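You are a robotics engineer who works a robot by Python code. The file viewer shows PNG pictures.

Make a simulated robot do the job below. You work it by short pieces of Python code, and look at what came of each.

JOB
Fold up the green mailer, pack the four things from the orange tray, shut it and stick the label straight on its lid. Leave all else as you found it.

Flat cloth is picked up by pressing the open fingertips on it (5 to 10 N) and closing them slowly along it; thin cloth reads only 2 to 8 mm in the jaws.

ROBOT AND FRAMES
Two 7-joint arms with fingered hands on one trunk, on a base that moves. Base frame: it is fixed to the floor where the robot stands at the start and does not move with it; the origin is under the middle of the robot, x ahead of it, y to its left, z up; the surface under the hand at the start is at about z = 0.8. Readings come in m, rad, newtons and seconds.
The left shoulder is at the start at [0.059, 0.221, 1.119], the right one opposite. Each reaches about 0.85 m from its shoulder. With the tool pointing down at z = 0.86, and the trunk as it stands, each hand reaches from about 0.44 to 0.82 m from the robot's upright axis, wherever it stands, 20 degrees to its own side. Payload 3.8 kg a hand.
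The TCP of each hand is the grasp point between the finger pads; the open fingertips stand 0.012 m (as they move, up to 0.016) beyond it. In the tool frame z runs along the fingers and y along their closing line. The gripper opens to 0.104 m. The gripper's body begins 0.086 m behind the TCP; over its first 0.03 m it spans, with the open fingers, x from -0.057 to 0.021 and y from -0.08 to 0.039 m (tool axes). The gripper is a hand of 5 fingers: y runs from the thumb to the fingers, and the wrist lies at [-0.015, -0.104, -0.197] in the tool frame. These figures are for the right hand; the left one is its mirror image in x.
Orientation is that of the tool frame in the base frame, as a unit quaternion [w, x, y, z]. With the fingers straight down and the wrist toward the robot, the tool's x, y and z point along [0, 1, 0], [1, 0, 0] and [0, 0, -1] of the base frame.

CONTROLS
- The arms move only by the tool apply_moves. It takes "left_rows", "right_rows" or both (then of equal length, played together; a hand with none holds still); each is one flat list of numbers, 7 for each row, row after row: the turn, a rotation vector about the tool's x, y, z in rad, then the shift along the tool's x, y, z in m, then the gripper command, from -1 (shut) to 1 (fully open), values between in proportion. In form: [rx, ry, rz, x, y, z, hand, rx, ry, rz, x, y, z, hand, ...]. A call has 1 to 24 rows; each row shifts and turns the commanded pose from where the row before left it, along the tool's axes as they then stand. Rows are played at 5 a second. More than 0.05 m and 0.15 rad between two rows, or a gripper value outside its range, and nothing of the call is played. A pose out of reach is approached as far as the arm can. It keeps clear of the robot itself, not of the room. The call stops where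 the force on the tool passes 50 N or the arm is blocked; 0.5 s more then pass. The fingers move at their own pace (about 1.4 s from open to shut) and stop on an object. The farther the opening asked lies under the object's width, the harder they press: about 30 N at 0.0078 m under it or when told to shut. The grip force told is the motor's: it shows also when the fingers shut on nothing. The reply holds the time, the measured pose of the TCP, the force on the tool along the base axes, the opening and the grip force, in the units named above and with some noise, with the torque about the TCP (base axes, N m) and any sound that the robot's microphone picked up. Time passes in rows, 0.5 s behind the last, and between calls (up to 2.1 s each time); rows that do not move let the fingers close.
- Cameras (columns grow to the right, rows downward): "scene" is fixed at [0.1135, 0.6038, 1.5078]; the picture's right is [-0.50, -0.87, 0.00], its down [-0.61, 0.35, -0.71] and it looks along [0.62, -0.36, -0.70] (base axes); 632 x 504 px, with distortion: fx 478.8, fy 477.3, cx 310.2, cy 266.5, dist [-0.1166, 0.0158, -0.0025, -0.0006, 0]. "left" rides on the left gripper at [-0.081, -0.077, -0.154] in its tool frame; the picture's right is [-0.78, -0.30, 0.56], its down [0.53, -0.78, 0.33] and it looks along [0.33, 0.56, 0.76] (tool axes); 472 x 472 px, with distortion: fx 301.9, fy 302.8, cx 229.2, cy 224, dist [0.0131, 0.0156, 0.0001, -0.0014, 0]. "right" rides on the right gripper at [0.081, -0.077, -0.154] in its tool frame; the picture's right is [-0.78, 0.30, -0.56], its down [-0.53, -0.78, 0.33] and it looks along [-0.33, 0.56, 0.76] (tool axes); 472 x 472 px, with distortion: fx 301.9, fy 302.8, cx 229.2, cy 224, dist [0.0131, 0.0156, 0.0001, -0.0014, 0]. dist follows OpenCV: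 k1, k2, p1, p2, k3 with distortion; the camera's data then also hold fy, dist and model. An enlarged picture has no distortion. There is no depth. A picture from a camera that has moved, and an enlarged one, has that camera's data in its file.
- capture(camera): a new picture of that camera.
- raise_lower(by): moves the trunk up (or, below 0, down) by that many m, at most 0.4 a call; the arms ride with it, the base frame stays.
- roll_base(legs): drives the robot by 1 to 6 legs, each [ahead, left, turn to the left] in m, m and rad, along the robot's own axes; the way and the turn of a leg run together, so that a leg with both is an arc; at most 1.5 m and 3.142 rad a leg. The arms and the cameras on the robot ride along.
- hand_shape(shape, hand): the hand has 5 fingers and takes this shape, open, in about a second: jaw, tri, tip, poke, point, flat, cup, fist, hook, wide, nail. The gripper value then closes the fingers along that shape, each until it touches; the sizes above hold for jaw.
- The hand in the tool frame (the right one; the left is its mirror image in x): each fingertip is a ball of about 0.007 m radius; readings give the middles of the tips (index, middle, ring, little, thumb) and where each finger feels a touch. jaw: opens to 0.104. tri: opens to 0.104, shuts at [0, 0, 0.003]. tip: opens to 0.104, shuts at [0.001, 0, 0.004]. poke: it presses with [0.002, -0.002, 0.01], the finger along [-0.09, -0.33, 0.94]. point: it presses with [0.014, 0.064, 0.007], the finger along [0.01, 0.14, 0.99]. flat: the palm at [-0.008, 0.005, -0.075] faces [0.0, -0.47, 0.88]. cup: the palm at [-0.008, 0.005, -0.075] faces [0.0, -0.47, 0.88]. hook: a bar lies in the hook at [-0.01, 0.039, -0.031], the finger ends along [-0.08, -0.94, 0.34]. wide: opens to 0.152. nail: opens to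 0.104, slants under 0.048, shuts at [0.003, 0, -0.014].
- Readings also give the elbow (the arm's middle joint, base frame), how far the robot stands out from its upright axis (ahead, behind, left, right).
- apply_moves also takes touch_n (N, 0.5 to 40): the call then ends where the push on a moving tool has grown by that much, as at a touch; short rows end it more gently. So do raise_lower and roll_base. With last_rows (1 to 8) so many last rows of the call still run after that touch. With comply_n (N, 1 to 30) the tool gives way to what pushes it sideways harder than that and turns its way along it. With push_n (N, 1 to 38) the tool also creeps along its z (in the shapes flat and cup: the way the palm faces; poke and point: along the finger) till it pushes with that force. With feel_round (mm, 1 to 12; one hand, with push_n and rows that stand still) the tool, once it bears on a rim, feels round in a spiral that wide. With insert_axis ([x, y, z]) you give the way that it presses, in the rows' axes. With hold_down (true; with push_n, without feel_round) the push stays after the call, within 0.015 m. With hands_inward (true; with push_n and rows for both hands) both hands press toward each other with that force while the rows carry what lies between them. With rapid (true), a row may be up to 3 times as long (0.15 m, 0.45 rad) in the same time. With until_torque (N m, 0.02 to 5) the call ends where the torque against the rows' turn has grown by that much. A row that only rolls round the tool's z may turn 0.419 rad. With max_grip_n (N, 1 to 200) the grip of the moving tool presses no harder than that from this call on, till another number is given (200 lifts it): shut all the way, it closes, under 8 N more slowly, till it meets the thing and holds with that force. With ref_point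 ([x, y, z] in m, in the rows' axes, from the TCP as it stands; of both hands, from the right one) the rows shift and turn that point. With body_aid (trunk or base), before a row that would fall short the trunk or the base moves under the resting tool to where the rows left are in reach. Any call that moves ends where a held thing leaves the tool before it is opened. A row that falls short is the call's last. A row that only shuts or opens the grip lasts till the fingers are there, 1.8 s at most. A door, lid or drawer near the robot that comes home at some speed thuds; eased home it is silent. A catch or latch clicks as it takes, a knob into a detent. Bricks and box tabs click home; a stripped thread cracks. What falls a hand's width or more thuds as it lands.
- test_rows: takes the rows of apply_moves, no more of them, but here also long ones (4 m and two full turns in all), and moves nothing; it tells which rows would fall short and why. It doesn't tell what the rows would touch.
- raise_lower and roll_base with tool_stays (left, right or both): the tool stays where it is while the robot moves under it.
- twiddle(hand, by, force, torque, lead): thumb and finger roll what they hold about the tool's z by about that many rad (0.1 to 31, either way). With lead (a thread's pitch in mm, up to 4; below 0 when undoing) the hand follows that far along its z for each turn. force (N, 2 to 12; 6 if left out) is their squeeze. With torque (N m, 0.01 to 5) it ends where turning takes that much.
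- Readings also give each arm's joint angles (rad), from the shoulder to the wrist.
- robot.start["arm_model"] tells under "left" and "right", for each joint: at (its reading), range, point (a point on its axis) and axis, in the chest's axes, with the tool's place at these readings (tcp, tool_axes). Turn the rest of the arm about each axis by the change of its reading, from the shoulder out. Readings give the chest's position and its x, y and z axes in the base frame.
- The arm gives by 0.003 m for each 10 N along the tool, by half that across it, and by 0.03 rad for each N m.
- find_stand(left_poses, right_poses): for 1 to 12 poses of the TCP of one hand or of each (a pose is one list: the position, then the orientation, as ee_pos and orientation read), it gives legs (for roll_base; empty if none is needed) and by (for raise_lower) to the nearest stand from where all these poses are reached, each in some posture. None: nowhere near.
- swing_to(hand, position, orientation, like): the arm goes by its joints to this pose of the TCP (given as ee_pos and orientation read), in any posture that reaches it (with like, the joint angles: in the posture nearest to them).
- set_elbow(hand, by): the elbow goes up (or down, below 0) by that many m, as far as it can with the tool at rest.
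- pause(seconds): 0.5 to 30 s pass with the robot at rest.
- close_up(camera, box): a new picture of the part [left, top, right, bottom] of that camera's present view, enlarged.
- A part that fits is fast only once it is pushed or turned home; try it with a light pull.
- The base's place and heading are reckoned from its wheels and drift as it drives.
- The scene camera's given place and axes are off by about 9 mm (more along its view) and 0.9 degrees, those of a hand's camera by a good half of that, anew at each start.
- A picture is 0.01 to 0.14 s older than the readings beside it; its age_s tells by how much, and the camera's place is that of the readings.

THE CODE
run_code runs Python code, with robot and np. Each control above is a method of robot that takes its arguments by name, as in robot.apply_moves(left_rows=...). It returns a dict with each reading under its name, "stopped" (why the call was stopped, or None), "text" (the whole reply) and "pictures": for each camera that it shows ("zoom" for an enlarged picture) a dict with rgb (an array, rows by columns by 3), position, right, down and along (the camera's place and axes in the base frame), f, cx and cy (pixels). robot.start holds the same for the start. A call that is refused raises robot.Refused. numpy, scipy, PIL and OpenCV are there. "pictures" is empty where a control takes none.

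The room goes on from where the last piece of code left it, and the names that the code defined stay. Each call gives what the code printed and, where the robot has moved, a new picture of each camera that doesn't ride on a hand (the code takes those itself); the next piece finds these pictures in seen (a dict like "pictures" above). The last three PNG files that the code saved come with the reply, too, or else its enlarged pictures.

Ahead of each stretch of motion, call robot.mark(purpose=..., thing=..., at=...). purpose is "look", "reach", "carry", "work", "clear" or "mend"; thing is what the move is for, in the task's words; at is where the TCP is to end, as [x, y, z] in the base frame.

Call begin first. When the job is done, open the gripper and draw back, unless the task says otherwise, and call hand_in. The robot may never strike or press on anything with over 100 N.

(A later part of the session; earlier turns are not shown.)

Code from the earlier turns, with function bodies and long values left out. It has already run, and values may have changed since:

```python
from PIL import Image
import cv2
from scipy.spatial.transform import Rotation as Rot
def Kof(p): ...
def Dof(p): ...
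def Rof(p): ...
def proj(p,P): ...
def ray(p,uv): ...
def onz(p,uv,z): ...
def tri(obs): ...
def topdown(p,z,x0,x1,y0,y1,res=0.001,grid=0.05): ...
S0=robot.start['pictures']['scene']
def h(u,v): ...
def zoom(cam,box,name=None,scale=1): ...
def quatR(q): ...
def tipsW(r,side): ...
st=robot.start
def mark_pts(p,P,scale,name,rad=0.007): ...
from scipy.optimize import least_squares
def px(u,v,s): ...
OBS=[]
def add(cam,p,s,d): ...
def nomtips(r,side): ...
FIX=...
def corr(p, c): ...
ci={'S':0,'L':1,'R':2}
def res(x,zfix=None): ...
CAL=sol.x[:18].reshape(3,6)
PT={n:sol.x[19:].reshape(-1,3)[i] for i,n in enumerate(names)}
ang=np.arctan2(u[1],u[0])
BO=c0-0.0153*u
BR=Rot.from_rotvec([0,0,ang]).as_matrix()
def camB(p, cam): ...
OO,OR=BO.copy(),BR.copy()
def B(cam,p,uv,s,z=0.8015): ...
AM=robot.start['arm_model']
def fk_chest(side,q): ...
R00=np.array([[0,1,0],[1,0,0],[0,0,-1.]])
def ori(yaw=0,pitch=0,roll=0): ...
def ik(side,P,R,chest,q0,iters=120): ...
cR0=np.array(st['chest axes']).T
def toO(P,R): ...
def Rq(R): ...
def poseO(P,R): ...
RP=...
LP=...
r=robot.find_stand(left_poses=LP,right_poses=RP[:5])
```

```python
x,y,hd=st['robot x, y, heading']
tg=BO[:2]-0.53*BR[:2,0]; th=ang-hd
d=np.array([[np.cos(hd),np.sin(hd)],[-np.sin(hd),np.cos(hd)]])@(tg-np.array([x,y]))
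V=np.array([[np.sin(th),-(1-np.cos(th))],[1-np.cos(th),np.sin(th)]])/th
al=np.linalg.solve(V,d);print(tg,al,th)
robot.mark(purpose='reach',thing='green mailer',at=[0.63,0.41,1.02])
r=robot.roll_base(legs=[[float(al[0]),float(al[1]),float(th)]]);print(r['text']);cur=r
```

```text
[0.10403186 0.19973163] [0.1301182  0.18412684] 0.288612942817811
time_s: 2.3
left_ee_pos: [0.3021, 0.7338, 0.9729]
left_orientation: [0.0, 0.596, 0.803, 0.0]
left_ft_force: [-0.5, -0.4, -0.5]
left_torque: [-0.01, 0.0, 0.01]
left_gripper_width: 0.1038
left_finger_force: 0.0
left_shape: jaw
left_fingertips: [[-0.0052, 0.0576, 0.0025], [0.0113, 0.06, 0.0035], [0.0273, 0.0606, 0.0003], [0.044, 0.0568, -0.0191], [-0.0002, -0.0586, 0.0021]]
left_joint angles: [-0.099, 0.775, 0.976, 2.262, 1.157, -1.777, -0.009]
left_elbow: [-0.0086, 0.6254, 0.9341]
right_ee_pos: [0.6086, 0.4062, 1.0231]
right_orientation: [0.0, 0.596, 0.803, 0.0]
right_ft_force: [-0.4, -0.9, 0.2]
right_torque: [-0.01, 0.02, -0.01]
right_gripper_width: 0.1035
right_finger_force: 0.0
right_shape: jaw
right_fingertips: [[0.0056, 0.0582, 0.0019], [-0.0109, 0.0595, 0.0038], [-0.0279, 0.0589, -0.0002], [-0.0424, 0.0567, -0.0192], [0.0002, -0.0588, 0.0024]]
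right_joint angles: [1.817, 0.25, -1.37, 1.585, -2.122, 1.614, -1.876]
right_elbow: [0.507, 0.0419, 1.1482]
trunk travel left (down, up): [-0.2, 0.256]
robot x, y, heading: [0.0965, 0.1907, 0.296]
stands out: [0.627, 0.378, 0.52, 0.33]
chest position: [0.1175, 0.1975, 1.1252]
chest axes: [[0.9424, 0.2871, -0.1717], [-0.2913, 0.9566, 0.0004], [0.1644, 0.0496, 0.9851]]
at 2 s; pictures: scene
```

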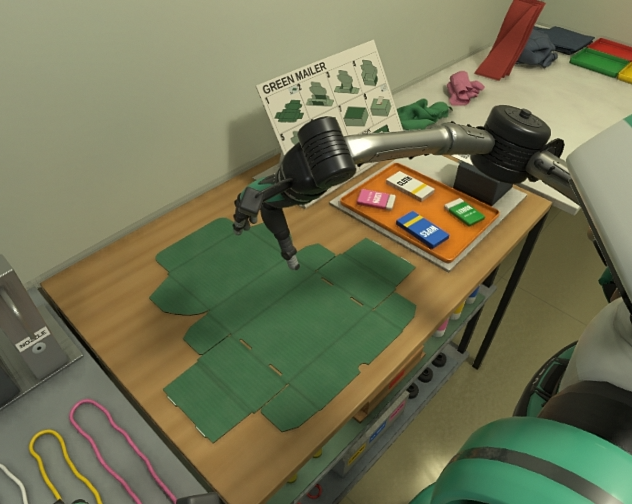

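```python
def up(p,name,s=2):
    Image.fromarray(p['rgb']).resize((int(p['rgb'].shape[1]*s),int(p['rgb'].shape[0]*s)),Image.LANCZOS).save(name)
def overlay(p,cam,segs,name,s=2,pts=None):
    q=camB(p,cam)
    im=np.array(Image.fromarray(p['rgb']).resize((int(p['rgb'].shape[1]*s),int(p['rgb'].shape[0]*s)),Image.LANCZOS))
    for poly in segs:
        P=np.array(poly,float)
        P=np.concatenate([np.linspace(P[i],P[i+1],6) for i in range(len(P)-1)])
        ok=(P-q['position'])@q['along']>0.03
        Q=(P-q['position'])@Rof(q).T; ok&=(np.hypot(Q[:,0],Q[:,1])<1.4*Q[:,2])
        uv=(proj(q,P)+.5)*s-.5
        for i in range(len(P)-1):
            if ok[i] and ok[i+1]: cv2.line(im,tuple(np.round(uv[i]*16).astype(int)),tuple(np.round(uv[i+1]*16).astype(int)),(255,60,60),1,cv2.LINE_AA,4)
    if pts is not None:
        for X in pts:
            dd=(np.array(X)-q['position'])@q['along']
            if dd>0.03:
                a=(proj(q,X)[0]+.5)*s-.5; cv2.circle(im,(int(round(a[0])),int(round(a[1]))),max(2,int(0.007/dd*q['f']*s)),(255,255,0),1,cv2.LINE_AA)
    Image.fromarray(im).save(name)
ZT=0.8015
def model(a=None,pose=(0,0,0),z0=ZT):
    A=dict(front=0,back=0,lid=0,tuck=0,wL=0,wR=0,eFL=0,eFR=0,eBL=0,eBR=0,sL=0,sR=0,rL=0,rR=0,iL=0,iR=0)
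    if a:A.update(a)
    def H(p,ax,deg):
        R=Rot.from_rotvec(np.array(ax,float)*np.radians(deg)).as_matrix();p=np.array([p[0],p[1],0.]);T=np.eye(4);T[:3,:3]=R;T[:3,3]=p-R@p;return T
    T={'base':np.eye(4)};P={}
    P['base']=[(-75,-116.3),(75,-116.3),(75,116.3),(-75,116.3)]
    T['front']=H((-75,0),(0,1,0),A['front']);P['front']=[(-75,-113.3),(-149.6,-113.3),(-149.6,113.3),(-75,113.3)]
    T['back']=H((75,0),(0,-1,0),A['back']);P['back']=[(75,-113.3),(150.3,-113.3),(150.3,113.3),(75,113.3)]
    T['lid']=T['back']@H((150.3,0),(0,-1,0),A['lid']);P['lid']=[(150.3,-105.4),(296,-105.4),(296,105.4),(150.3,105.4)]
    T['tuck']=T['lid']@H((296,0),(0,-1,0),A['tuck']);P['tuck']=[(296,-100.5),(347,-100),(359,-94),(366,-81),(366,81),(359,94),(347,100),(296,100.5)]
    for n,s in(('L',1),('R',-1)):
        m=lambda L:[(x,s*y) for x,y in L]
        T['w'+n]=T['lid']@H((0,s*105.4),(s,0,0),A['w'+n]);P['w'+n]=m([(152,105.4),(155,117),(165,133),(186,153),(213.8,170.6),(265.4,170.6),(290,105.4)])
        T['eF'+n]=T['front']@H((0,s*113.3),(s,0,0),A['eF'+n]);P['eF'+n]=m([(-77,113.3),(-77.5,178.5),(-81.5,182.6),(-131.6,182.6),(-143.8,157.7),(-147.5,113.3)])
        T['eB'+n]=T['back']@H((0,s*113.3),(s,0,0),A['eB'+n]);P['eB'+n]=m([(77,113.3),(77.5,178.5),(81.5,182.6),(132,182.6),(143.8,157.7),(148,113.3)])
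        T['s'+n]=H((0,s*116.3),(s,0,0),A['s'+n]);P['s'+n]=m([(-75.6,116.3),(-75.6,192.3),(75.6,192.3),(75.6,116.3)])
        T['r'+n]=T['s'+n]@H((0,s*192.3),(s,0,0),A['r'+n]);P['r'+n]=m([(-71.8,192.3),(-71.6,198.6),(71.6,198.6),(71.8,192.3)])
        T['i'+n]=T['r'+n]@H((0,s*198.6),(s,0,0),A['i'+n]);P['i'+n]=m([(-71.6,198.6),(-68.6,271.3),(-54,271.3),(-52.5,274),(-26.5,274),(-25,271.3),(25,271.3),(26.5,274),(52.5,274),(54,271.3),(68.6,271.3),(71.6,198.6)])
        for k,sg in(('f',1),('n',-1)):
            T['slot'+n+k]=np.eye(4);P['slot'+n+k]=m([(sg*24,107.4),(sg*54.6,107.4),(sg*54.6,111.9),(sg*24,111.9)])
    G=Rot.from_euler('z',pose[2],degrees=True).as_matrix();out={}
    for k in P:
        Q=np.array([[x,y,0,1] for x,y in P[k]+P[k][:1]])@T[k].T
        out[k]=Q[:,:3]/1000@G.T+np.array([pose[0],pose[1],z0])
    return out
R1=robot.capture(camera='right')['pictures']['right'];L1=robot.capture(camera='left')['pictures']['left']
overlay(R1,'R',model().values(),'a.png');overlay(L1,'L',model().values(),'b.png')
Zh=zoom('scene',[435,135,535,215],'c.png',1.5)
```

```text
at 2 s; pictures: a.png, b.png, c.png
```

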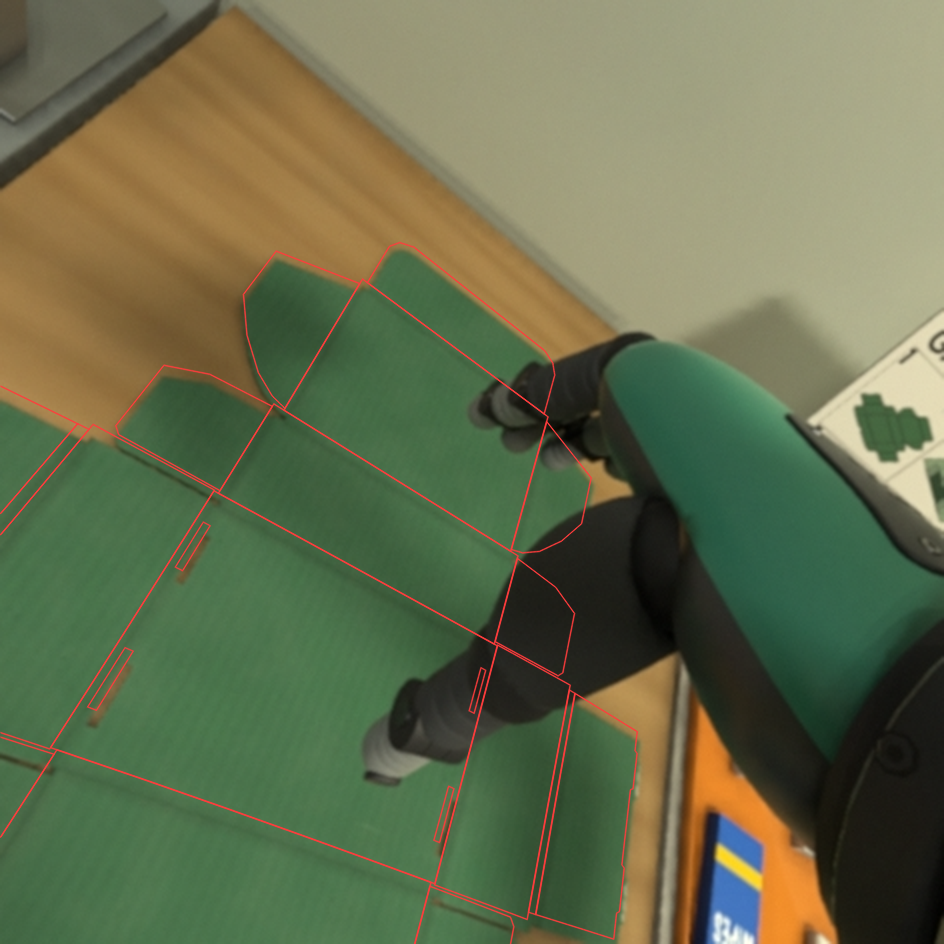

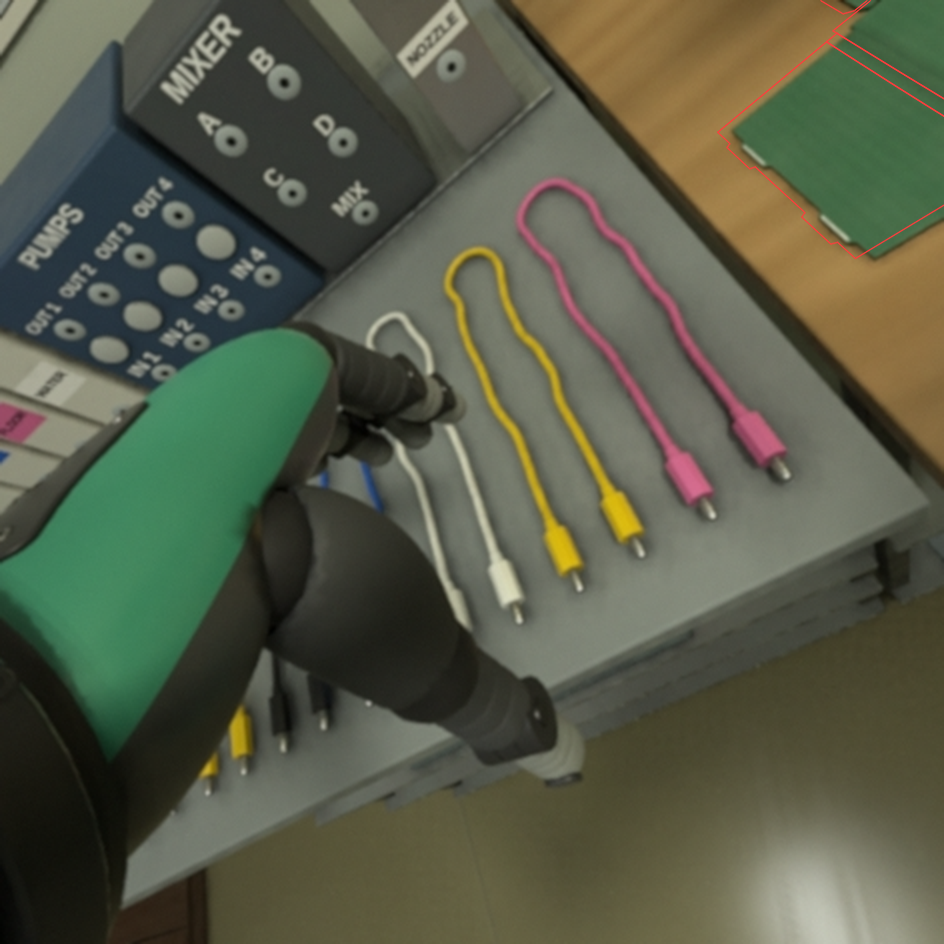

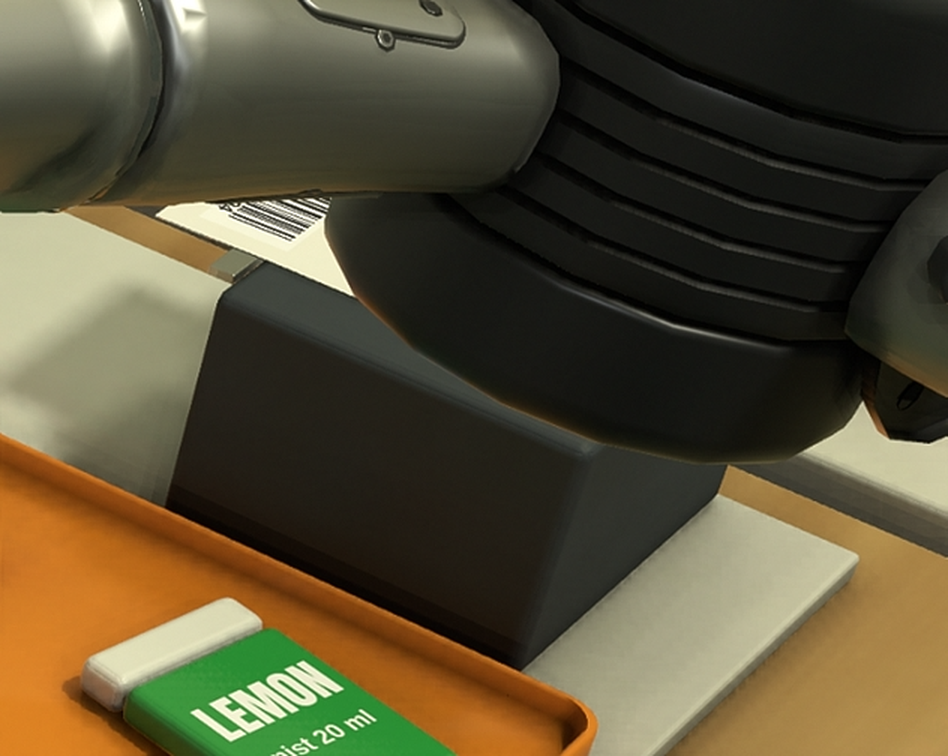

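```python
Rd=zoom('right',[0,110,290,400],'a.png',2)
Lg=zoom('left',[340,0,472,132],'b.png',2)
Zi=zoom('scene',[220,185,330,280],'c.png',1.5)
st1=cur
```

```text
at 2 s; pictures: a.png, b.png, c.png
```

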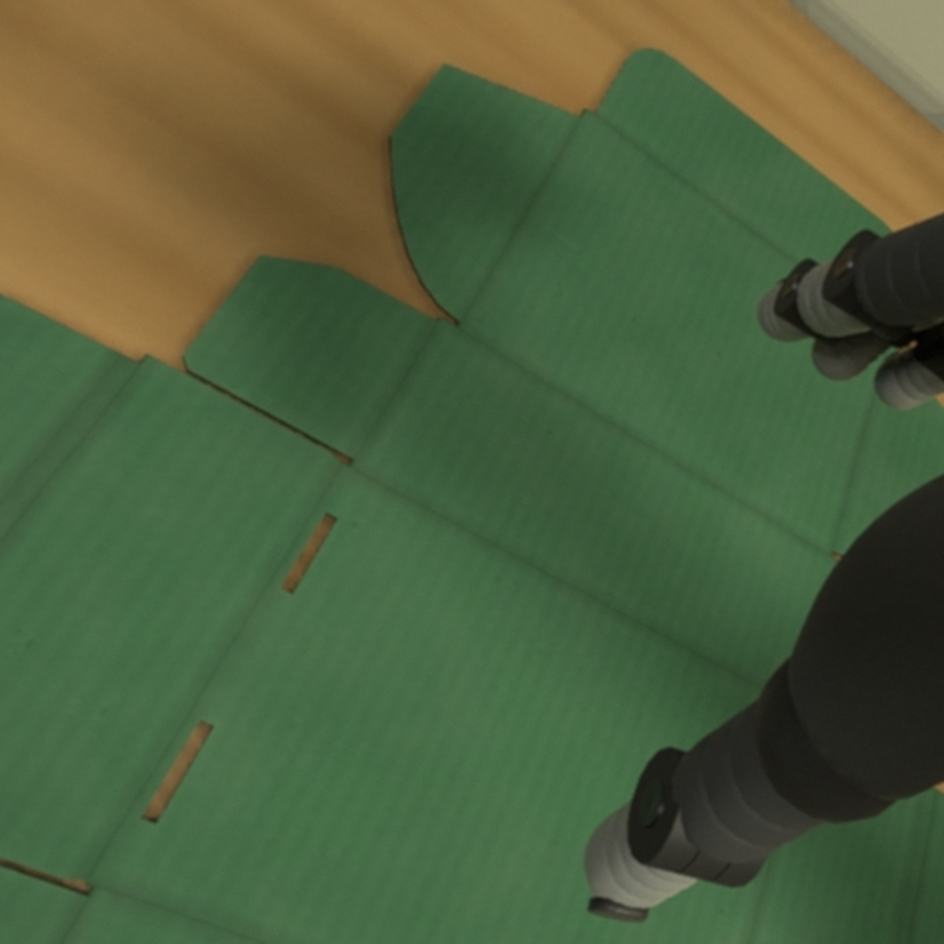

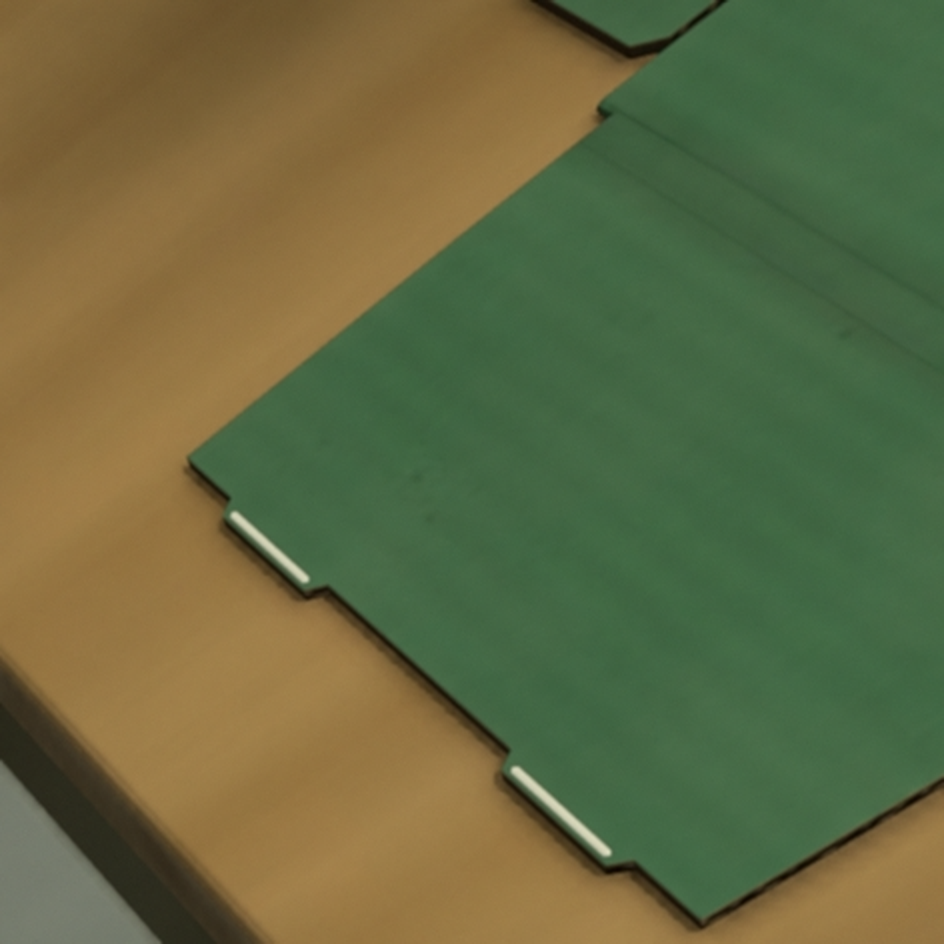

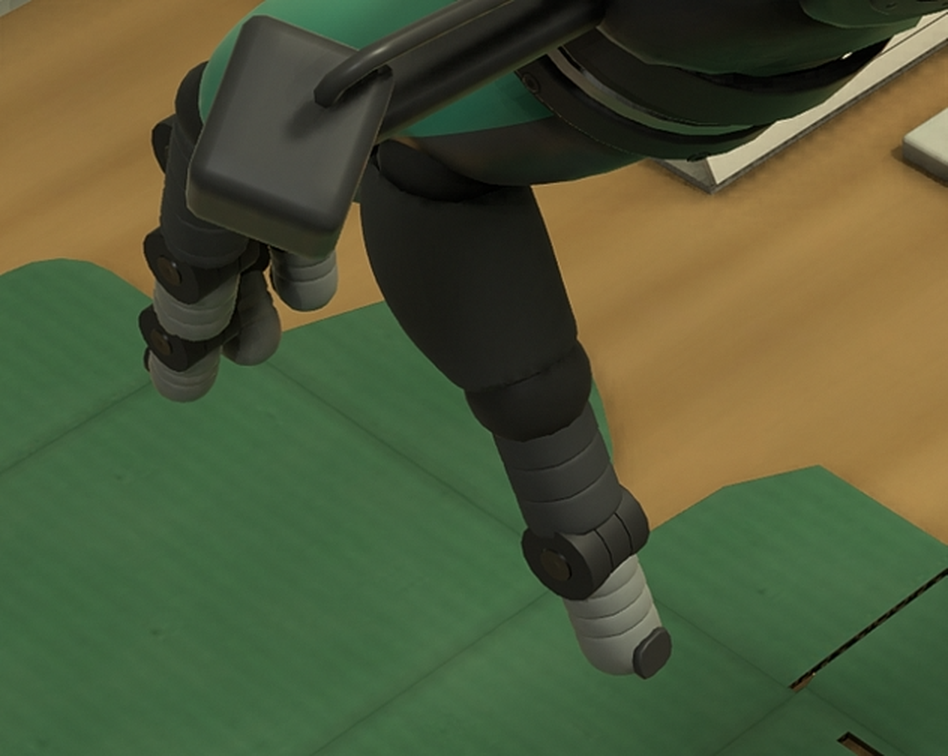

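```python
Rf=zoom('right',[190,322,340,472],'a.png',2)
Rg=zoom('right',[100,100,220,220],'b.png',2)
Rh=zoom('right',[10,230,150,370],'c.png',2)
```

```text
at 2 s; pictures: a.png, b.png, c.png
```

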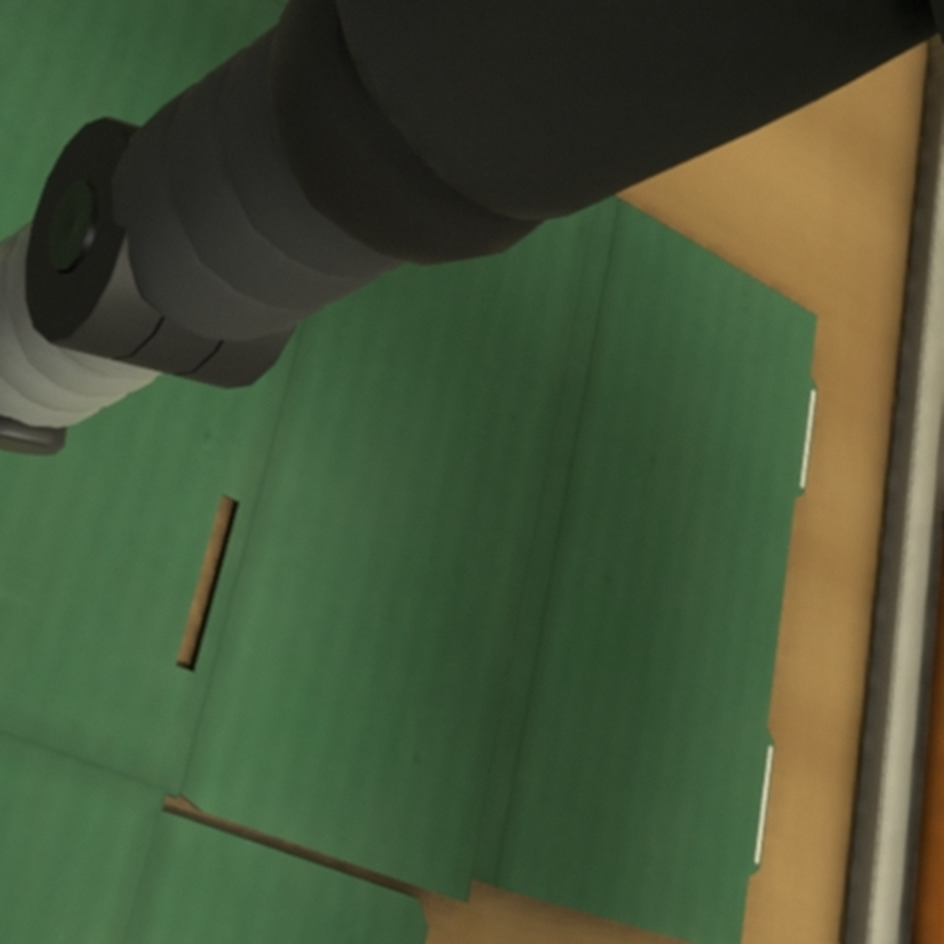

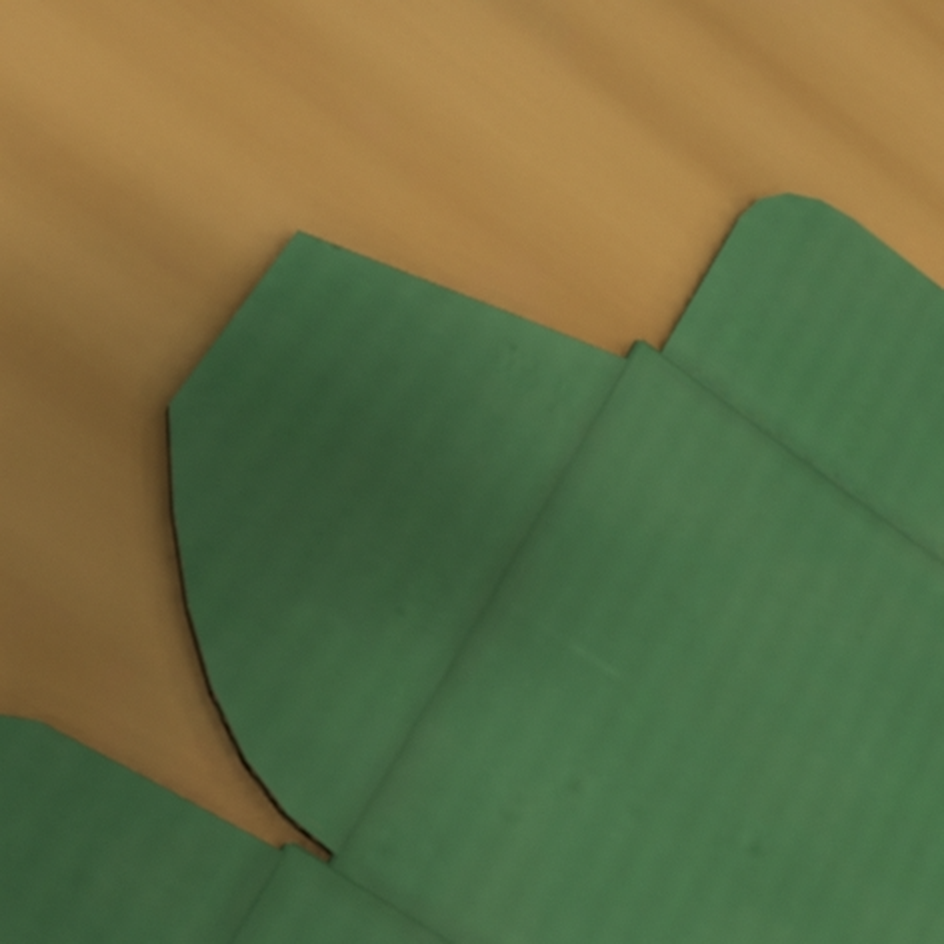

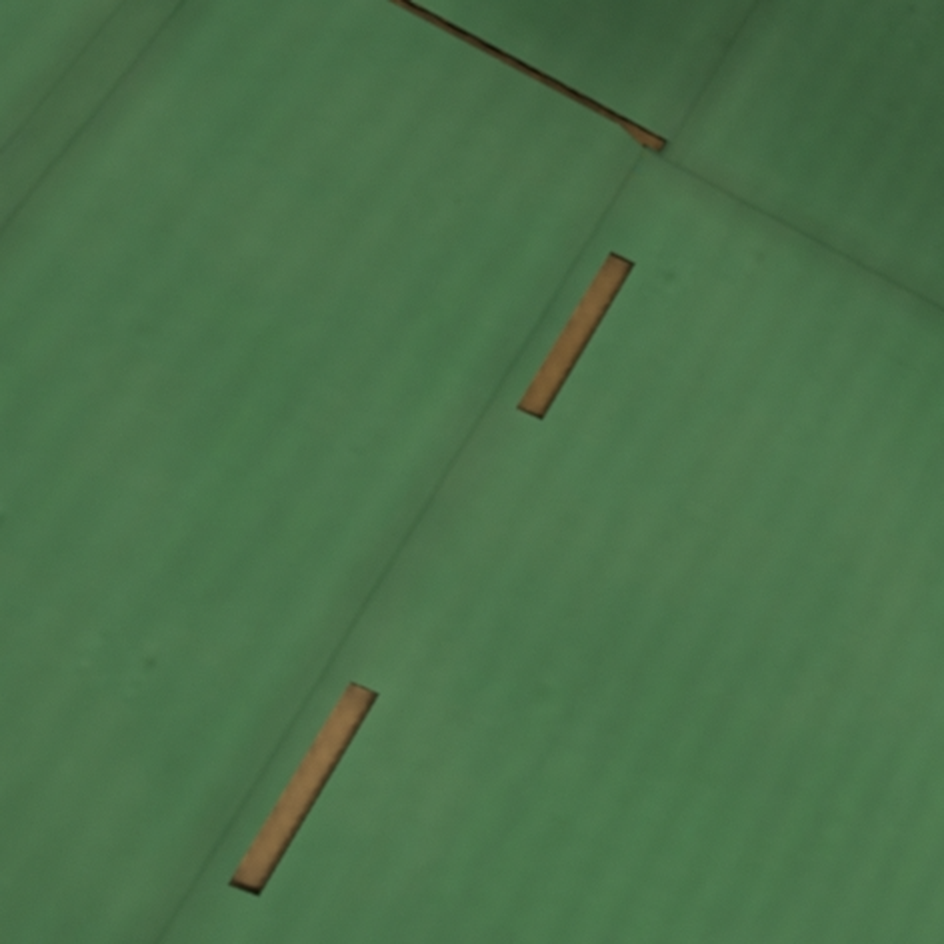

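```python
OBS1=[]
def add1(cam,p,s,d):
    for k,(u_,v_) in d.items(): OBS1.append((cam,p,px(u_,v_,s),k))
add1('R',Rh,2,dict(sLf_fo=(611,252),sLf_fi=(635,263),sLf_ni=(542,419),sLn_fo=(353,682),sLn_fi=(380,693),sLn_ni=(258,896)))
add1('R',Rg,2,dict(wL1=(299,230),wL2=(169,406),lidFL=(638,339),lidBL=(333,852),bwTL=(286,842)))
add1('R',Rf,2,dict(sRn_fi=(223,494),sRn_fo=(239,502),sRn_no=(194,671),RIf=(818,317),ROn=(469,902)))
add1('R',Rd,2,dict(eBL2=(261,255),eBL3=(338,267),eBL1=(184,357),LOf=(146,354)))
add1('L',Lg,2,dict(LIf=(188,458),LIn=(701,918),LOf=(598,106),eBL1=(630,47)))
TR1=nomtips(st1,'right')
FIX1=[('S',Zi,px(185,369,1.5),TR1[0]),('S',Zi,px(250,333,1.5),TR1[2]),('S',Zi,px(620,636,1.5),TR1[4])]
allobs=OBS+OBS1
names=sorted({o[3] for o in allobs})
X0=np.array([PT[n] if n in PT else [onz(corr(o[1],CAL[ci[o[0]]]),o[2],0.8015)[0] for o in OBS if o[3]==n][0] for n in names])
piv=np.array([0.0965,0.1907,0])
def odo(P,o): return (np.array(P)-piv)@Rot.from_rotvec([0,0,o[2]]).as_matrix().T+piv+np.array([o[0],o[1],0])   # world->odometry
def odoinv(P,o): return (np.array(P)-piv-np.array([o[0],o[1],0]))@Rot.from_rotvec([0,0,o[2]]).as_matrix()+piv
flat=[i for i,n in enumerate(names) if n!='card']
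def res2(x):
    C=x[:18].reshape(3,6);z0=x[18];o=x[19:22];X=x[22:].reshape(-1,3);out=[];cache={}
    def cc(cam,p):
        if id(p) not in cache: cache[id(p)]=corr(p,C[ci[cam]])
        return cache[id(p)]
    for cam,p,uv,n in OBS: out+=list((proj(cc(cam,p),X[names.index(n)])[0]-uv)/(0.8+0.0004*p['f']*(cam!='S')))
    Xo=odo(X,o)
    for cam,p,uv,n in OBS1: out+=list((proj(cc(cam,p),Xo[names.index(n)])[0]-uv)/(0.8+0.0008*p['f']))
    for cam,p,uv,P in FIX+[(a,b,c,odoinv(d,o)) for a,b,c,d in FIX1]:
        d=(P-p['position'])@p['along']; out+=list((proj(cc(cam,p),P)[0]-uv)/(0.0012/d*p['f']))
    out+=list(C[0,:3]/0.012)+list(C[0,3:]/0.008)+list(C[1,:3]/0.007)+list(C[1,3:]/0.004)+list(C[2,:3]/0.007)+list(C[2,3:]/0.004)
    out+=list((X[flat,2]-z0)/0.0005)+list((X[[names.index('card')],2]-0.802)/0.003)
    return np.array(out)
sol2=least_squares(res2,np.r_[CAL.ravel(),0.8015,0,0,0,X0.ravel()],loss='soft_l1',x_scale=0.01,max_nfev=25)
print(np.round(sol2.x[:18].reshape(3,6),4),sol2.x[18:22],sol2.cost)
CAL=sol2.x[:18].reshape(3,6);od=sol2.x[19:22]
PT={n:sol2.x[22:].reshape(-1,3)[i] for i,n in enumerate(names)}
v=(PT['sLf_fi']-PT['sRf_fi'])+(PT['sLn_fi']-PT['sRn_fi'])+(PT['LIf']-PT['RIf'])+(PT['LIn']-PT['RIn']);v[2]=0;v/=np.linalg.norm(v);u=np.array([v[1],-v[0],0])
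ang=np.arctan2(u[1],u[0]);BO=(PT['LIf']+PT['RIf']+PT['LIn']+PT['RIn']+PT['LOf']+PT['ROf']+PT['LOn']+PT['ROn'])/8;BO[2]=0
BR=Rot.from_rotvec([0,0,ang]).as_matrix();OO=odo(BO,od);OR=Rot.from_rotvec([0,0,ang+od[2]]).as_matrix()
print(BO,np.degrees(ang),OO)
for n in names: print(n,np.round((PT[n]-BO)@BR*1000,1),end='; ')
ZT=sol2.x[18]
overlay(R1,'R',model(z0=ZT).values(),'a.png')
```

```text
[[-0.003  -0.0071 -0.0046 -0.0128  0.0051 -0.0096]
 [ 0.001  -0.0051  0.0063 -0.007   0.0011 -0.0019]
 [-0.0077 -0.0057  0.0157  0.0024  0.0002 -0.0072]] [ 0.80097286 -0.00520015 -0.00839629  0.0028142 ] 48.87449328371201
[0.61224167 0.35190012 0.        ] 16.525338216910693 [0.60658582 0.34495459 0.        ]
LIf [ 68.4 271.8 801.1]; LIn [-68.4 271.1 801. ]; LOf [ 75.3 192.5 801.2]; LOn [-75.6 191.8 800.9]; RIf [  68.5 -271.2  800.9]; RIn [ -68.4 -271.1  800.8]; ROf [  75.8 -192.2  800.7]; ROn [ -75.6 -192.6  800.5]; bwTL [149.8 113.8 801.2]; bwTR [ 150.  -113.3  800.8]; card [ 241.6 -251.8  802. ]; eBL1 [ 81.5 182.7 801.1]; eBL2 [132.1 183.1 800.9]; eBL3 [145.  157.8 801.2]; eBR1 [  81.8 -182.7  800.9]; eBR2 [ 132.  -182.8  801. ]; eBR3 [ 144.3 -157.9  801.4]; eFL1 [-81.6 183.  800.9]; eFL2 [-132.   182.5  800.9]; eFL3 [-144.7  158.1  801. ]; eFR1 [ -81.7 -183.1  801.2]; eFR2 [-131.6 -183.1  801. ]; eFR3 [-144.4 -158.   800.4]; fwTL [-149.8  113.4  801. ]; fwTR [-150.2 -113.1  801. ]; lidBL [152.2 105.6 801. ]; lidBR [ 152.8 -105.4  800.9]; lidFL [296. 106. 801.]; lidFR [ 295.7 -105.2  800.9]; sLf_fi [ 54.8 107.6 801. ]; sLf_fo [ 54.7 112.1 801. ]; sLf_ni [ 24.1 107.4 801.2]; sLn_fi [-24.  107.6 801.1]; sLn_fo [-23.9 112.  801. ]; sLn_ni [-54.9 107.7 801.2]; sRf_fi [  54.7 -107.4  801.1]; sRf_fo [  54.9 -111.8  800.8]; sRf_no [  23.9 -111.8  800.9]; sRn_fi [ -23.9 -107.5  801. ]; sRn_fo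 [ -23.9 -111.8  800.9]; sRn_no [ -54.8 -111.7  801. ]; wL1 [266.  171.4 800.9]; wL2 [213.9 171.2 800.9]; wR1 [ 265.3 -170.6  801.1]; wR2 [ 213.7 -170.6  801. ];
at 2 s; pictures: a.png
```

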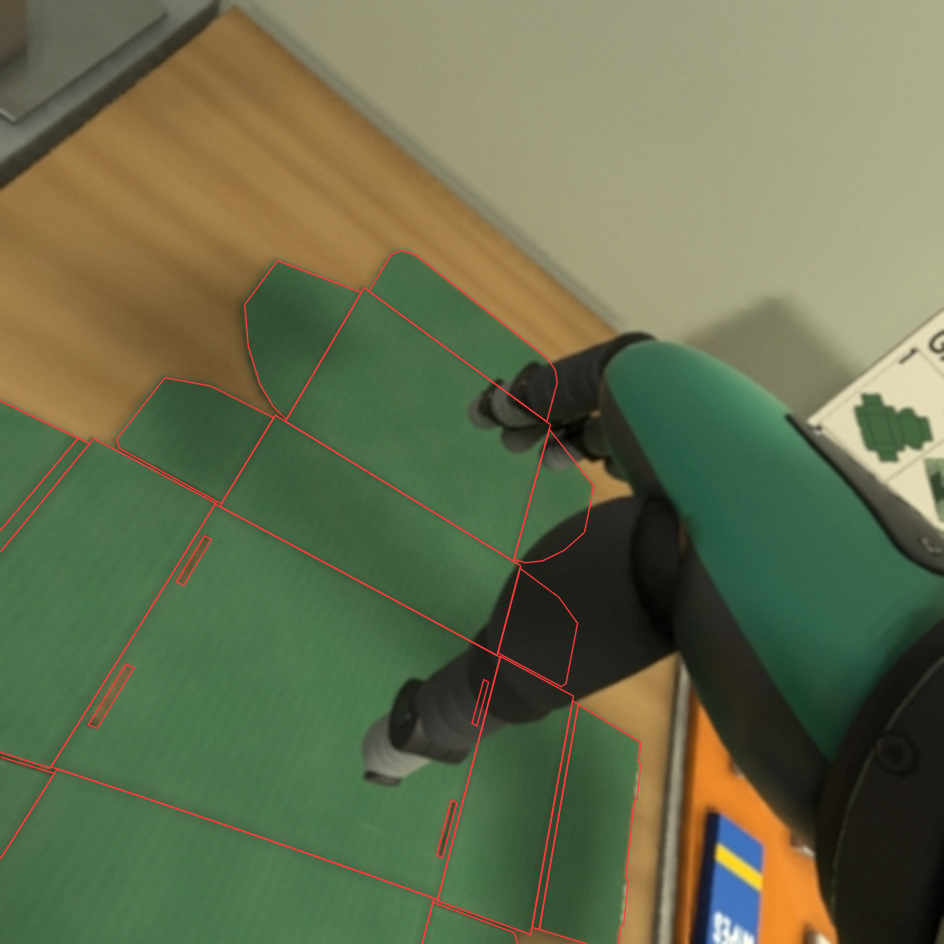

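```python
from scipy.spatial.transform import Slerp
from scipy.interpolate import PchipInterpolator
def meas(r,side):
    return (np.array(r[side+'_ee_pos'])-OO)@OR, OR.T@quatR(r[side+'_orientation'])
def tips(r,side):
    P,R=meas(r,side);return P+np.array(r[side+'_fingertips'])@R.T
def ypr(R):
    e=Rot.from_matrix(R@R00.T).as_euler('ZXY',degrees=True);return np.array([e[0],-e[2],e[1]])
CMD={s:list(meas(cur,s))+[1.0] for s in('left','right')}
def G(w): return float(np.clip(2*w/0.104-1,-1,1))
def path(side,wps,n=None,vmax=0.04,wmax=0.13,ease=True,start=None,smooth=True):
    # wps: list of (P, R or (yaw,pitch,roll), g); returns list of poses
    s=start or CMD[side]
    Ps=[np.array(s[0],float)];Rs=[s[1]];gs=[s[2]]
    for P,R,g in wps:
        Ps.append(Ps[-1] if P is None else np.array(P,float));Rs.append(Rs[-1] if R is None else (ori(*R) if len(np.shape(R))==1 else R));gs.append(gs[-1] if g is None else g)
    Ps=np.array(Ps);RR=Rot.from_matrix(np.array(Rs))
    L=[max(np.linalg.norm(Ps[i+1]-Ps[i])/vmax,(RR[i].inv()*RR[i+1]).magnitude()/wmax,abs(gs[i+1]-gs[i])/0.3,1e-3) for i in range(len(Ps)-1)]
    t=np.r_[0,np.cumsum(L)]
    if n is None: n=int(np.ceil(t[-1]))+(2 if ease else 0)
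    w=np.ones(n)
    if ease and n>=4: w[0]=w[-1]=0.4;w[1]=w[-2]=0.8
    tt=np.clip(np.cumsum(w)/w.sum()*t[-1],0,t[-1])
    PP=PchipInterpolator(t,Ps)(tt) if (smooth and len(Ps)>2) else np.stack([np.interp(tt,t,Ps[:,k]) for k in range(3)],1)
    return [[p,r,float(g)] for p,r,g in zip(PP,Slerp(t,RR)(tt).as_matrix(),np.interp(tt,t,gs))]
def rows_of(start,poses):
    out=[];P,R=start[0],start[1]
    for p,r,g in poses:
        out+=list(Rot.from_matrix(R.T@r).as_rotvec())+list(R.T@(p-P))+[g];P,R=p,r
    return [float(a) for a in out]
def pad(ps,n): return ps+[ps[-1]]*(n-len(ps))
def show(r,sides=('left','right'),joints=False):
    print('t',r['time_s'],'stopped:',r['stopped'])
    for s in sides:
        P,R=meas(r,s)
        print(s,'P',np.round(P*1000,1),'ypr',np.round(ypr(R),1),'dP',np.round((P-CMD[s][0])*1000,1),'F',np.round(np.array(r[s+'_ft_force'])@OR,1),'w',r[s+'_gripper_width'],'gf',r[s+'_finger_force'],(r[s+'_joint angles'] if joints else ''))
    known=('time_s','_ee_pos','_orientation','_ft_force:','_torque:','_gripper_width','_finger_force','_shape','_fingertips','_joint angles','_elbow','trunk travel','robot x','stands out','chest')
    for l in r['text'].split('\n'):
        if not any(k in l.split(':')[0]+':' for k in known): print('  |',l)
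def go(left=None,right=None,quiet=False,**kw):
    global cur
    ps={s:p for s,p in(('left',left),('right',right)) if p}
    n=max(len(p) for p in ps.values());ps={s:pad(p,n) for s,p in ps.items()}
    k=int(np.ceil(n/24));m=int(np.ceil(n/k))
    for i in range(0,n,m):
        a={s+'_rows':rows_of(CMD[s],p[i:i+m]) for s,p in ps.items()}
        r=robot.apply_moves(**a,**kw);cur=r
        for s,p in ps.items(): CMD[s]=list(p[i:i+m][-1])
        if r['stopped']: break
    if not quiet: show(r,list(ps))
    return r
def sync(side): 
    P,R=meas(cur,side);CMD[side]=[P,R,CMD[side][2]]
def test(left=None,right=None):
    ps={s:p for s,p in(('left',left),('right',right)) if p}
    n=max(len(p) for p in ps.values());ps={s:pad(p,n) for s,p in ps.items()}
    idx=np.unique(np.round(np.linspace(0,n-1,min(n,24))).astype(int))
    r=robot.test_rows(**{s+'_rows':rows_of(CMD[s],[p[i] for i in idx]) for s,p in ps.items()});print(r['text'])
def mark(purpose,thing,P): robot.mark(purpose=purpose,thing=thing,at=[float(a) for a in toO(P,np.eye(3))[0]])
def chestB(r=None):
    r=r or cur;return ((np.array(r['chest position'])-OO)@OR, OR.T@np.array(r['chest axes']).T)
show(cur);print(chestB())
pr=path('right',[((0.006,-0.04,0.835),(90,1,0),1)],n=16)
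pl=path('left',[((-0.15,0.08,0.86),(0,25,0),G(0.04))],n=16)
test(pl,pr)
test(pl+path('left',[((-0.13,0.08,0.82),(0,30,0),None),((-0.05,0.08,0.88),(0,-10,0),None)],start=pl[-1],n=8),pr+path('right',[((0.006,-0.04,0.812),None,None)],start=pr[-1],n=3))
```

```text
t 2.3 stopped: None
left P [-180.   459.9  972.9] ypr [ 0.1 -0.   0. ] dP [0. 0. 0.] F [-0.6 -0.2 -0.5] w 0.1038 gf 0.0 
right P [  19.5   58.1 1023.1] ypr [ 0.1 -0.   0. ] dP [0. 0. 0.] F [-0.6 -0.7  0.2] w 0.1035 gf 0.0 
(array([-5.10829851e-01, -8.11014099e-04,  1.12520000e+00]), array([[ 9.85152118e-01, -4.35882983e-03,  1.71719033e-01],
       [ 4.41302641e-03,  9.99960125e-01,  3.06146251e-04],
       [-1.71700000e-01,  4.00000000e-04,  9.85100000e-01]]))
left hand would fall short: row 4, 5, 6, 7, 8, 9, 10, 11, 12, 13, 14, 15, 16 (row 4: joint 4 at its end (1 is at the shoulder); short by 0.008 m and 0.017 rad; the last pose is in reach with the trunk moved by 0.05 m; with body_aid the robot looks for a place from which the rows are in reach)
right hand would fall short: row 10, 11, 12, 13, 14, 15, 16 (row 10: joint 7 at its end (1 is at the shoulder); short by 0.005 m and 0.035 rad; another posture of the arm reaches the last pose; with body_aid the robot looks for a place from which the rows are in reach)
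left fingertips at the last pose, as now bent (base frame): [[0.494, 0.388, 0.881], [0.49, 0.405, 0.881], [0.484, 0.421, 0.885], [0.47, 0.432, 0.901], [0.39, 0.363, 0.833]]
right fingertips at the last pose, as now bent (base frame): [[0.602, 0.363, 0.832], [0.617, 0.368, 0.831], [0.634, 0.373, 0.835], [0.649, 0.375, 0.854], [0.641, 0.252, 0.831]]
left hand would fall short: row 4, 5, 6, 7, 8, 9, 10, 11, 12, 13, 14, 15, 16, 17 (row 4: joint 4 at its end (1 is at the shoulder); short by 0.008 m and 0.017 rad; another posture of the arm reaches the last pose; with body_aid the robot looks for a place from which the rows are in reach)
right hand would fall short: row 10, 11, 12, 13, 14, 15, 16 (row 10: joint 7 at its end (1 is at the shoulder); short by 0.005 m and 0.035 rad; another posture of the arm reaches the last pose; with body_aid the robot looks for a place from which the rows are in reach)
left fingertips at the last pose, as now bent (base frame): [[0.592, 0.418, 0.866], [0.588, 0.435, 0.865], [0.585, 0.451, 0.869], [0.581, 0.466, 0.888], [0.48, 0.391, 0.888]]
right fingertips at the last pose, as now bent (base frame): [[0.601, 0.363, 0.809], [0.617, 0.368, 0.808], [0.634, 0.373, 0.812], [0.649, 0.375, 0.831], [0.641, 0.252, 0.808]]
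at 2 s; pictures: scene
```

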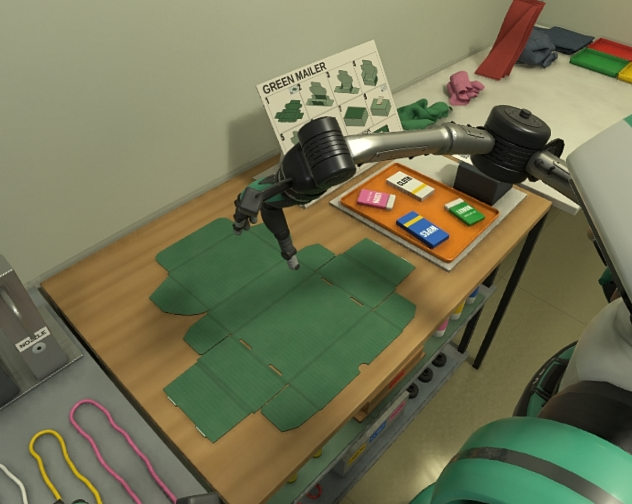

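```python
def qnow(side): return np.array(cur[side+'_joint angles'])
for j4 in(2.51,2.4,2.3,0.3):
    q=qnow('left');q[3]=j4;p,Rt,pts,ax=fk_chest('left',q);print(j4,np.linalg.norm(pts[5]-pts[1]))
def iktrace(side,poses,q0=None,every=1,chest=None):
    q=qnow(side) if q0 is None else np.array(q0,float);ch=chest or chestB()
    for i,p in enumerate(poses):
        q,e,pts=ik(side,p[0],p[1],ch,q,60)
        if i%every==0 or i==len(poses)-1: print(i,np.round(p[0],3),np.round(ypr(p[1])),'e%.3f'%e,np.round(q,2),'elb',np.round(pts[3],2),'wr',np.round(pts[5],2),'d%.3f'%np.linalg.norm(pts[5]-pts[1]))
    return q
iktrace('left',pl,every=2)
for P,o in[((-0.13,0.08,0.82),(0,25,0)),((-0.13,0.04,0.82),(0,25,0)),((-0.13,0.0,0.82),(0,25,0)),((-0.13,0.08,0.82),(0,10,0)),((-0.13,0.08,0.82),(20,25,0))]:
    iktrace('left',[[np.array(P),ori(*o)]])
```

```text
2.51 0.25114484936200465
2.4 0.28182003301714303
2.3 0.30902894288798627
0.3 0.6219288741102981
0 [-0.179  0.449  0.97 ] [ 0.  1. -0.] e0.000 [-0.5   0.91  1.16  2.29  1.32 -1.5   0.1 ] elb [-0.56  0.47  0.99] wr [-0.29  0.46  1.17] d0.311
2 [-0.175  0.402  0.956] [ 0.  4. -0.] e0.000 [-0.49  0.84  1.07  2.45  1.21 -1.45  0.21] elb [-0.57  0.46  0.97] wr [-0.29  0.42  1.15] d0.268
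4 [-0.171  0.349  0.94 ] [ 0.  7. -0.] e0.070 [-0.47  0.77  0.91  2.49  1.04 -1.4   0.32] elb [-0.57  0.44  0.95] wr [-0.29  0.4   1.11] d0.256
6 [-0.167  0.296  0.924] [ 0. 11. -0.] e0.170 [-0.47  0.67  0.7   2.49  0.78 -1.37  0.41] elb [-0.58  0.42  0.93] wr [-0.28  0.38  1.05] d0.256
8 [-0.163  0.244  0.909] [ 0. 14. -0.] e0.270 [-0.5   0.56  0.41  2.49  0.43 -1.35  0.46] elb [-0.6   0.39  0.91] wr [-0.29  0.33  0.98] d0.256
10 [-0.159  0.191  0.893] [ 0. 18. -0.] e0.294 [-0.47  0.52  0.03  2.49  0.02 -1.33  0.52] elb [-0.6   0.37  0.9 ] wr [-0.29  0.25  0.94] d0.256
12 [-0.155  0.138  0.877] [ 0. 21. -0.] e0.199 [-0.3   0.42 -0.37  2.49 -0.35 -1.31  0.54] elb [-0.57  0.33  0.86] wr [-0.3   0.16  0.94] d0.256
14 [-0.151  0.091  0.863] [ 0. 24. -0.] e0.095 [-0.22  0.29 -0.61  2.49 -0.61 -1.25  0.58] elb [-0.56  0.29  0.85] wr [-0.32  0.1   0.96] d0.256
15 [-0.15  0.08  0.86] [ 0. 25.  0.] e0.072 [-0.21  0.27 -0.66  2.49 -0.66 -1.24  0.6 ] elb [-0.56  0.28  0.84] wr [-0.32  0.09  0.96] d0.256
0 [-0.13  0.08  0.82] [-0. 25.  0.] e0.000 [-0.22  0.24 -0.59  2.46 -0.64 -1.09  0.63] elb [-0.56  0.27  0.84] wr [-0.31  0.1   0.95] d0.264
0 [-0.13  0.04  0.82] [-0. 25.  0.] e0.000 [-0.13  0.2  -0.73  2.39 -0.75 -1.18  0.69] elb [-0.54  0.26  0.83] wr [-0.31  0.06  0.95] d0.285
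0 [-0.13  0.    0.82] [-0. 25.  0.] e0.000 [-0.03  0.14 -0.85  2.3  -0.82 -1.25  0.75] elb [-0.51  0.24  0.83] wr [-0.31  0.02  0.95] d0.310
0 [-0.13  0.08  0.82] [-0. 10.  0.] e0.000 [ 0.07  0.29 -0.6   2.44 -0.32 -1.52  0.6 ] elb [-0.48  0.29  0.83] wr [-0.27  0.1   1.  ] d0.270
0 [-0.13  0.08  0.82] [20. 25.  0.] e0.000 [-0.13  0.09 -0.75  2.33 -1.03 -1.37  0.89] elb [-0.54  0.23  0.83] wr [-0.3   0.03  0.95] d0.301
at 2 s; pictures: none, as the robot has not moved
```

```python
qt=iktrace('right',[[np.array((0.006,-0.09,0.85)),ori(90,1,0)]],q0=[1.2,0.37,-1.06,1.24,1.5,-1.25,-0.91])
cp,cR=chestB()
for s in np.linspace(0,1,9):
    p,Rt,pts,ax=fk_chest('right',qnow('right')*(1-s)+qt*s);print(np.round(cR@p+cp,3),np.round(ypr(cR@Rt)))
pl=path('left',[((-0.075,0.30,0.94),(0,8,0),0.6),((-0.08,0.12,0.89),(0,18,0),0.1),((-0.135,0.035,0.85),(0,25,0),G(0.04))])
print(len(pl));iktrace('left',pl,every=2)
```

```text
0 [ 0.006 -0.09   0.85 ] [90.  1.  0.] e0.000 [ 1.22  0.67 -1.03  1.48  1.67 -1.3  -0.93] elb [-0.25 -0.38  1.01] wr [ 0.02 -0.2   1.05] d0.498
[0.02  0.057 1.022] [ 0. -0.  0.]
[-0.046  0.142  1.02 ] [ -3. -25.  31.]
[-0.074  0.192  1.101] [-43. -75.  50.]
[-0.022  0.181  1.199] [ -91. -125.   32.]
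[0.089 0.112 1.232] [-111. -142.   -7.]
[0.188 0.02  1.163] [-129. -138.  -48.]
[ 0.21  -0.052  1.025] [145. -59. -72.]
[ 0.135 -0.084  0.898] [ 93.  -8. -39.]
[ 0.006 -0.09   0.85 ] [90.  1. -0.]
15
0 [-0.168  0.449  0.971] [ 0.  1. -0.] e0.000 [-0.48  0.95  1.13  2.27  1.31 -1.49  0.12] elb [-0.55  0.47  0.99] wr [-0.27  0.46  1.17] d0.318
2 [-0.118  0.397  0.961] [ 0.  3. -0.] e0.000 [-0.38  1.08  0.88  2.3   1.18 -1.37  0.33] elb [-0.52  0.49  1.01] wr [-0.23  0.41  1.15] d0.308
4 [-0.081  0.336  0.948] [ 0.  6. -0.] e0.000 [-0.25  1.25  0.59  2.35  1.03 -1.24  0.6 ] elb [-0.48  0.5   1.04] wr [-0.21  0.35  1.13] d0.296
6 [-0.075  0.27   0.933] [-0. 10.  0.] e0.000 [-0.11  1.51  0.26  2.45  0.85 -1.09  1.01] elb [-0.45  0.51  1.1 ] wr [-0.21  0.28  1.11] d0.269
8 [-0.077  0.197  0.914] [-0. 14.  0.] e0.012 [-0.46  2.04  0.45  2.49  0.6  -1.    1.7 ] elb [-0.37  0.47  1.22] wr [-0.22  0.21  1.08] d0.256
10 [-0.08   0.127  0.893] [-0. 18.  0.] e0.000 [-0.8   2.33  0.72  2.49  0.47 -1.22  2.01] elb [-0.28  0.42  1.22] wr [-0.24  0.14  1.05] d0.257
12 [-0.105  0.067  0.867] [-0. 22.  0.] e0.002 [-1.12  2.55  0.91  2.47  0.35 -1.55  2.13] elb [-0.22  0.37  1.17] wr [-0.28  0.08  1.01] d0.263
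14 [-0.135  0.035  0.85 ] [-0. 25.  0.] e0.144 [-1.13  2.55  0.93  2.48  0.29 -1.76  2.25] elb [-0.22  0.37  1.17] wr [-0.28  0.08  1.01] d0.260
at 2 s; pictures: none, as the robot has not moved
```

```python
Ph=(0.006,-0.09,0.845)
mark('reach','green mailer',(0.006,-0.09,0.811))
p=poseO(Ph,ori(90,1,0))
try:
    r=robot.swing_to(hand='right',position=p[:3],orientation=p[3:],like=[float(a) for a in qt]);cur=r
    CMD['right']=[np.array(Ph),ori(90,1,0),1.0];show(r,joints=True)
    pl=path('left',[((-0.05,0.30,0.93),(0,8,0),0.6),((-0.055,0.12,0.875),(0,18,0),0.1),((-0.135,0.03,0.845),(0,25,0),G(0.04))])
    test(pl)
except robot.Refused as e: print(e)
```

```text
t 8.0 stopped: None
left P [-179.6  460.2  972.6] ypr [ 0.1 -0.   0. ] dP [ 0.4  0.3 -0.3] F [-0.6 -0.2 -0.5] w 0.1038 gf 0.1 [-0.099, 0.777, 0.976, 2.262, 1.159, -1.777, -0.009]
right P [  6.5 -90.  843.9] ypr [90.   1.  -0.1] dP [ 0.5 -0.  -1.1] F [ 0.1 -0.4  0.2] w 0.1035 gf 0.1 [1.175, 0.653, -0.976, 1.484, 1.625, -1.321, -0.932]
every row is in reach
left fingertips at the last pose, as now bent (base frame): [[0.522, 0.345, 0.866], [0.519, 0.362, 0.866], [0.513, 0.378, 0.87], [0.498, 0.389, 0.886], [0.419, 0.32, 0.818]]
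at 8 s; pictures: scene
```

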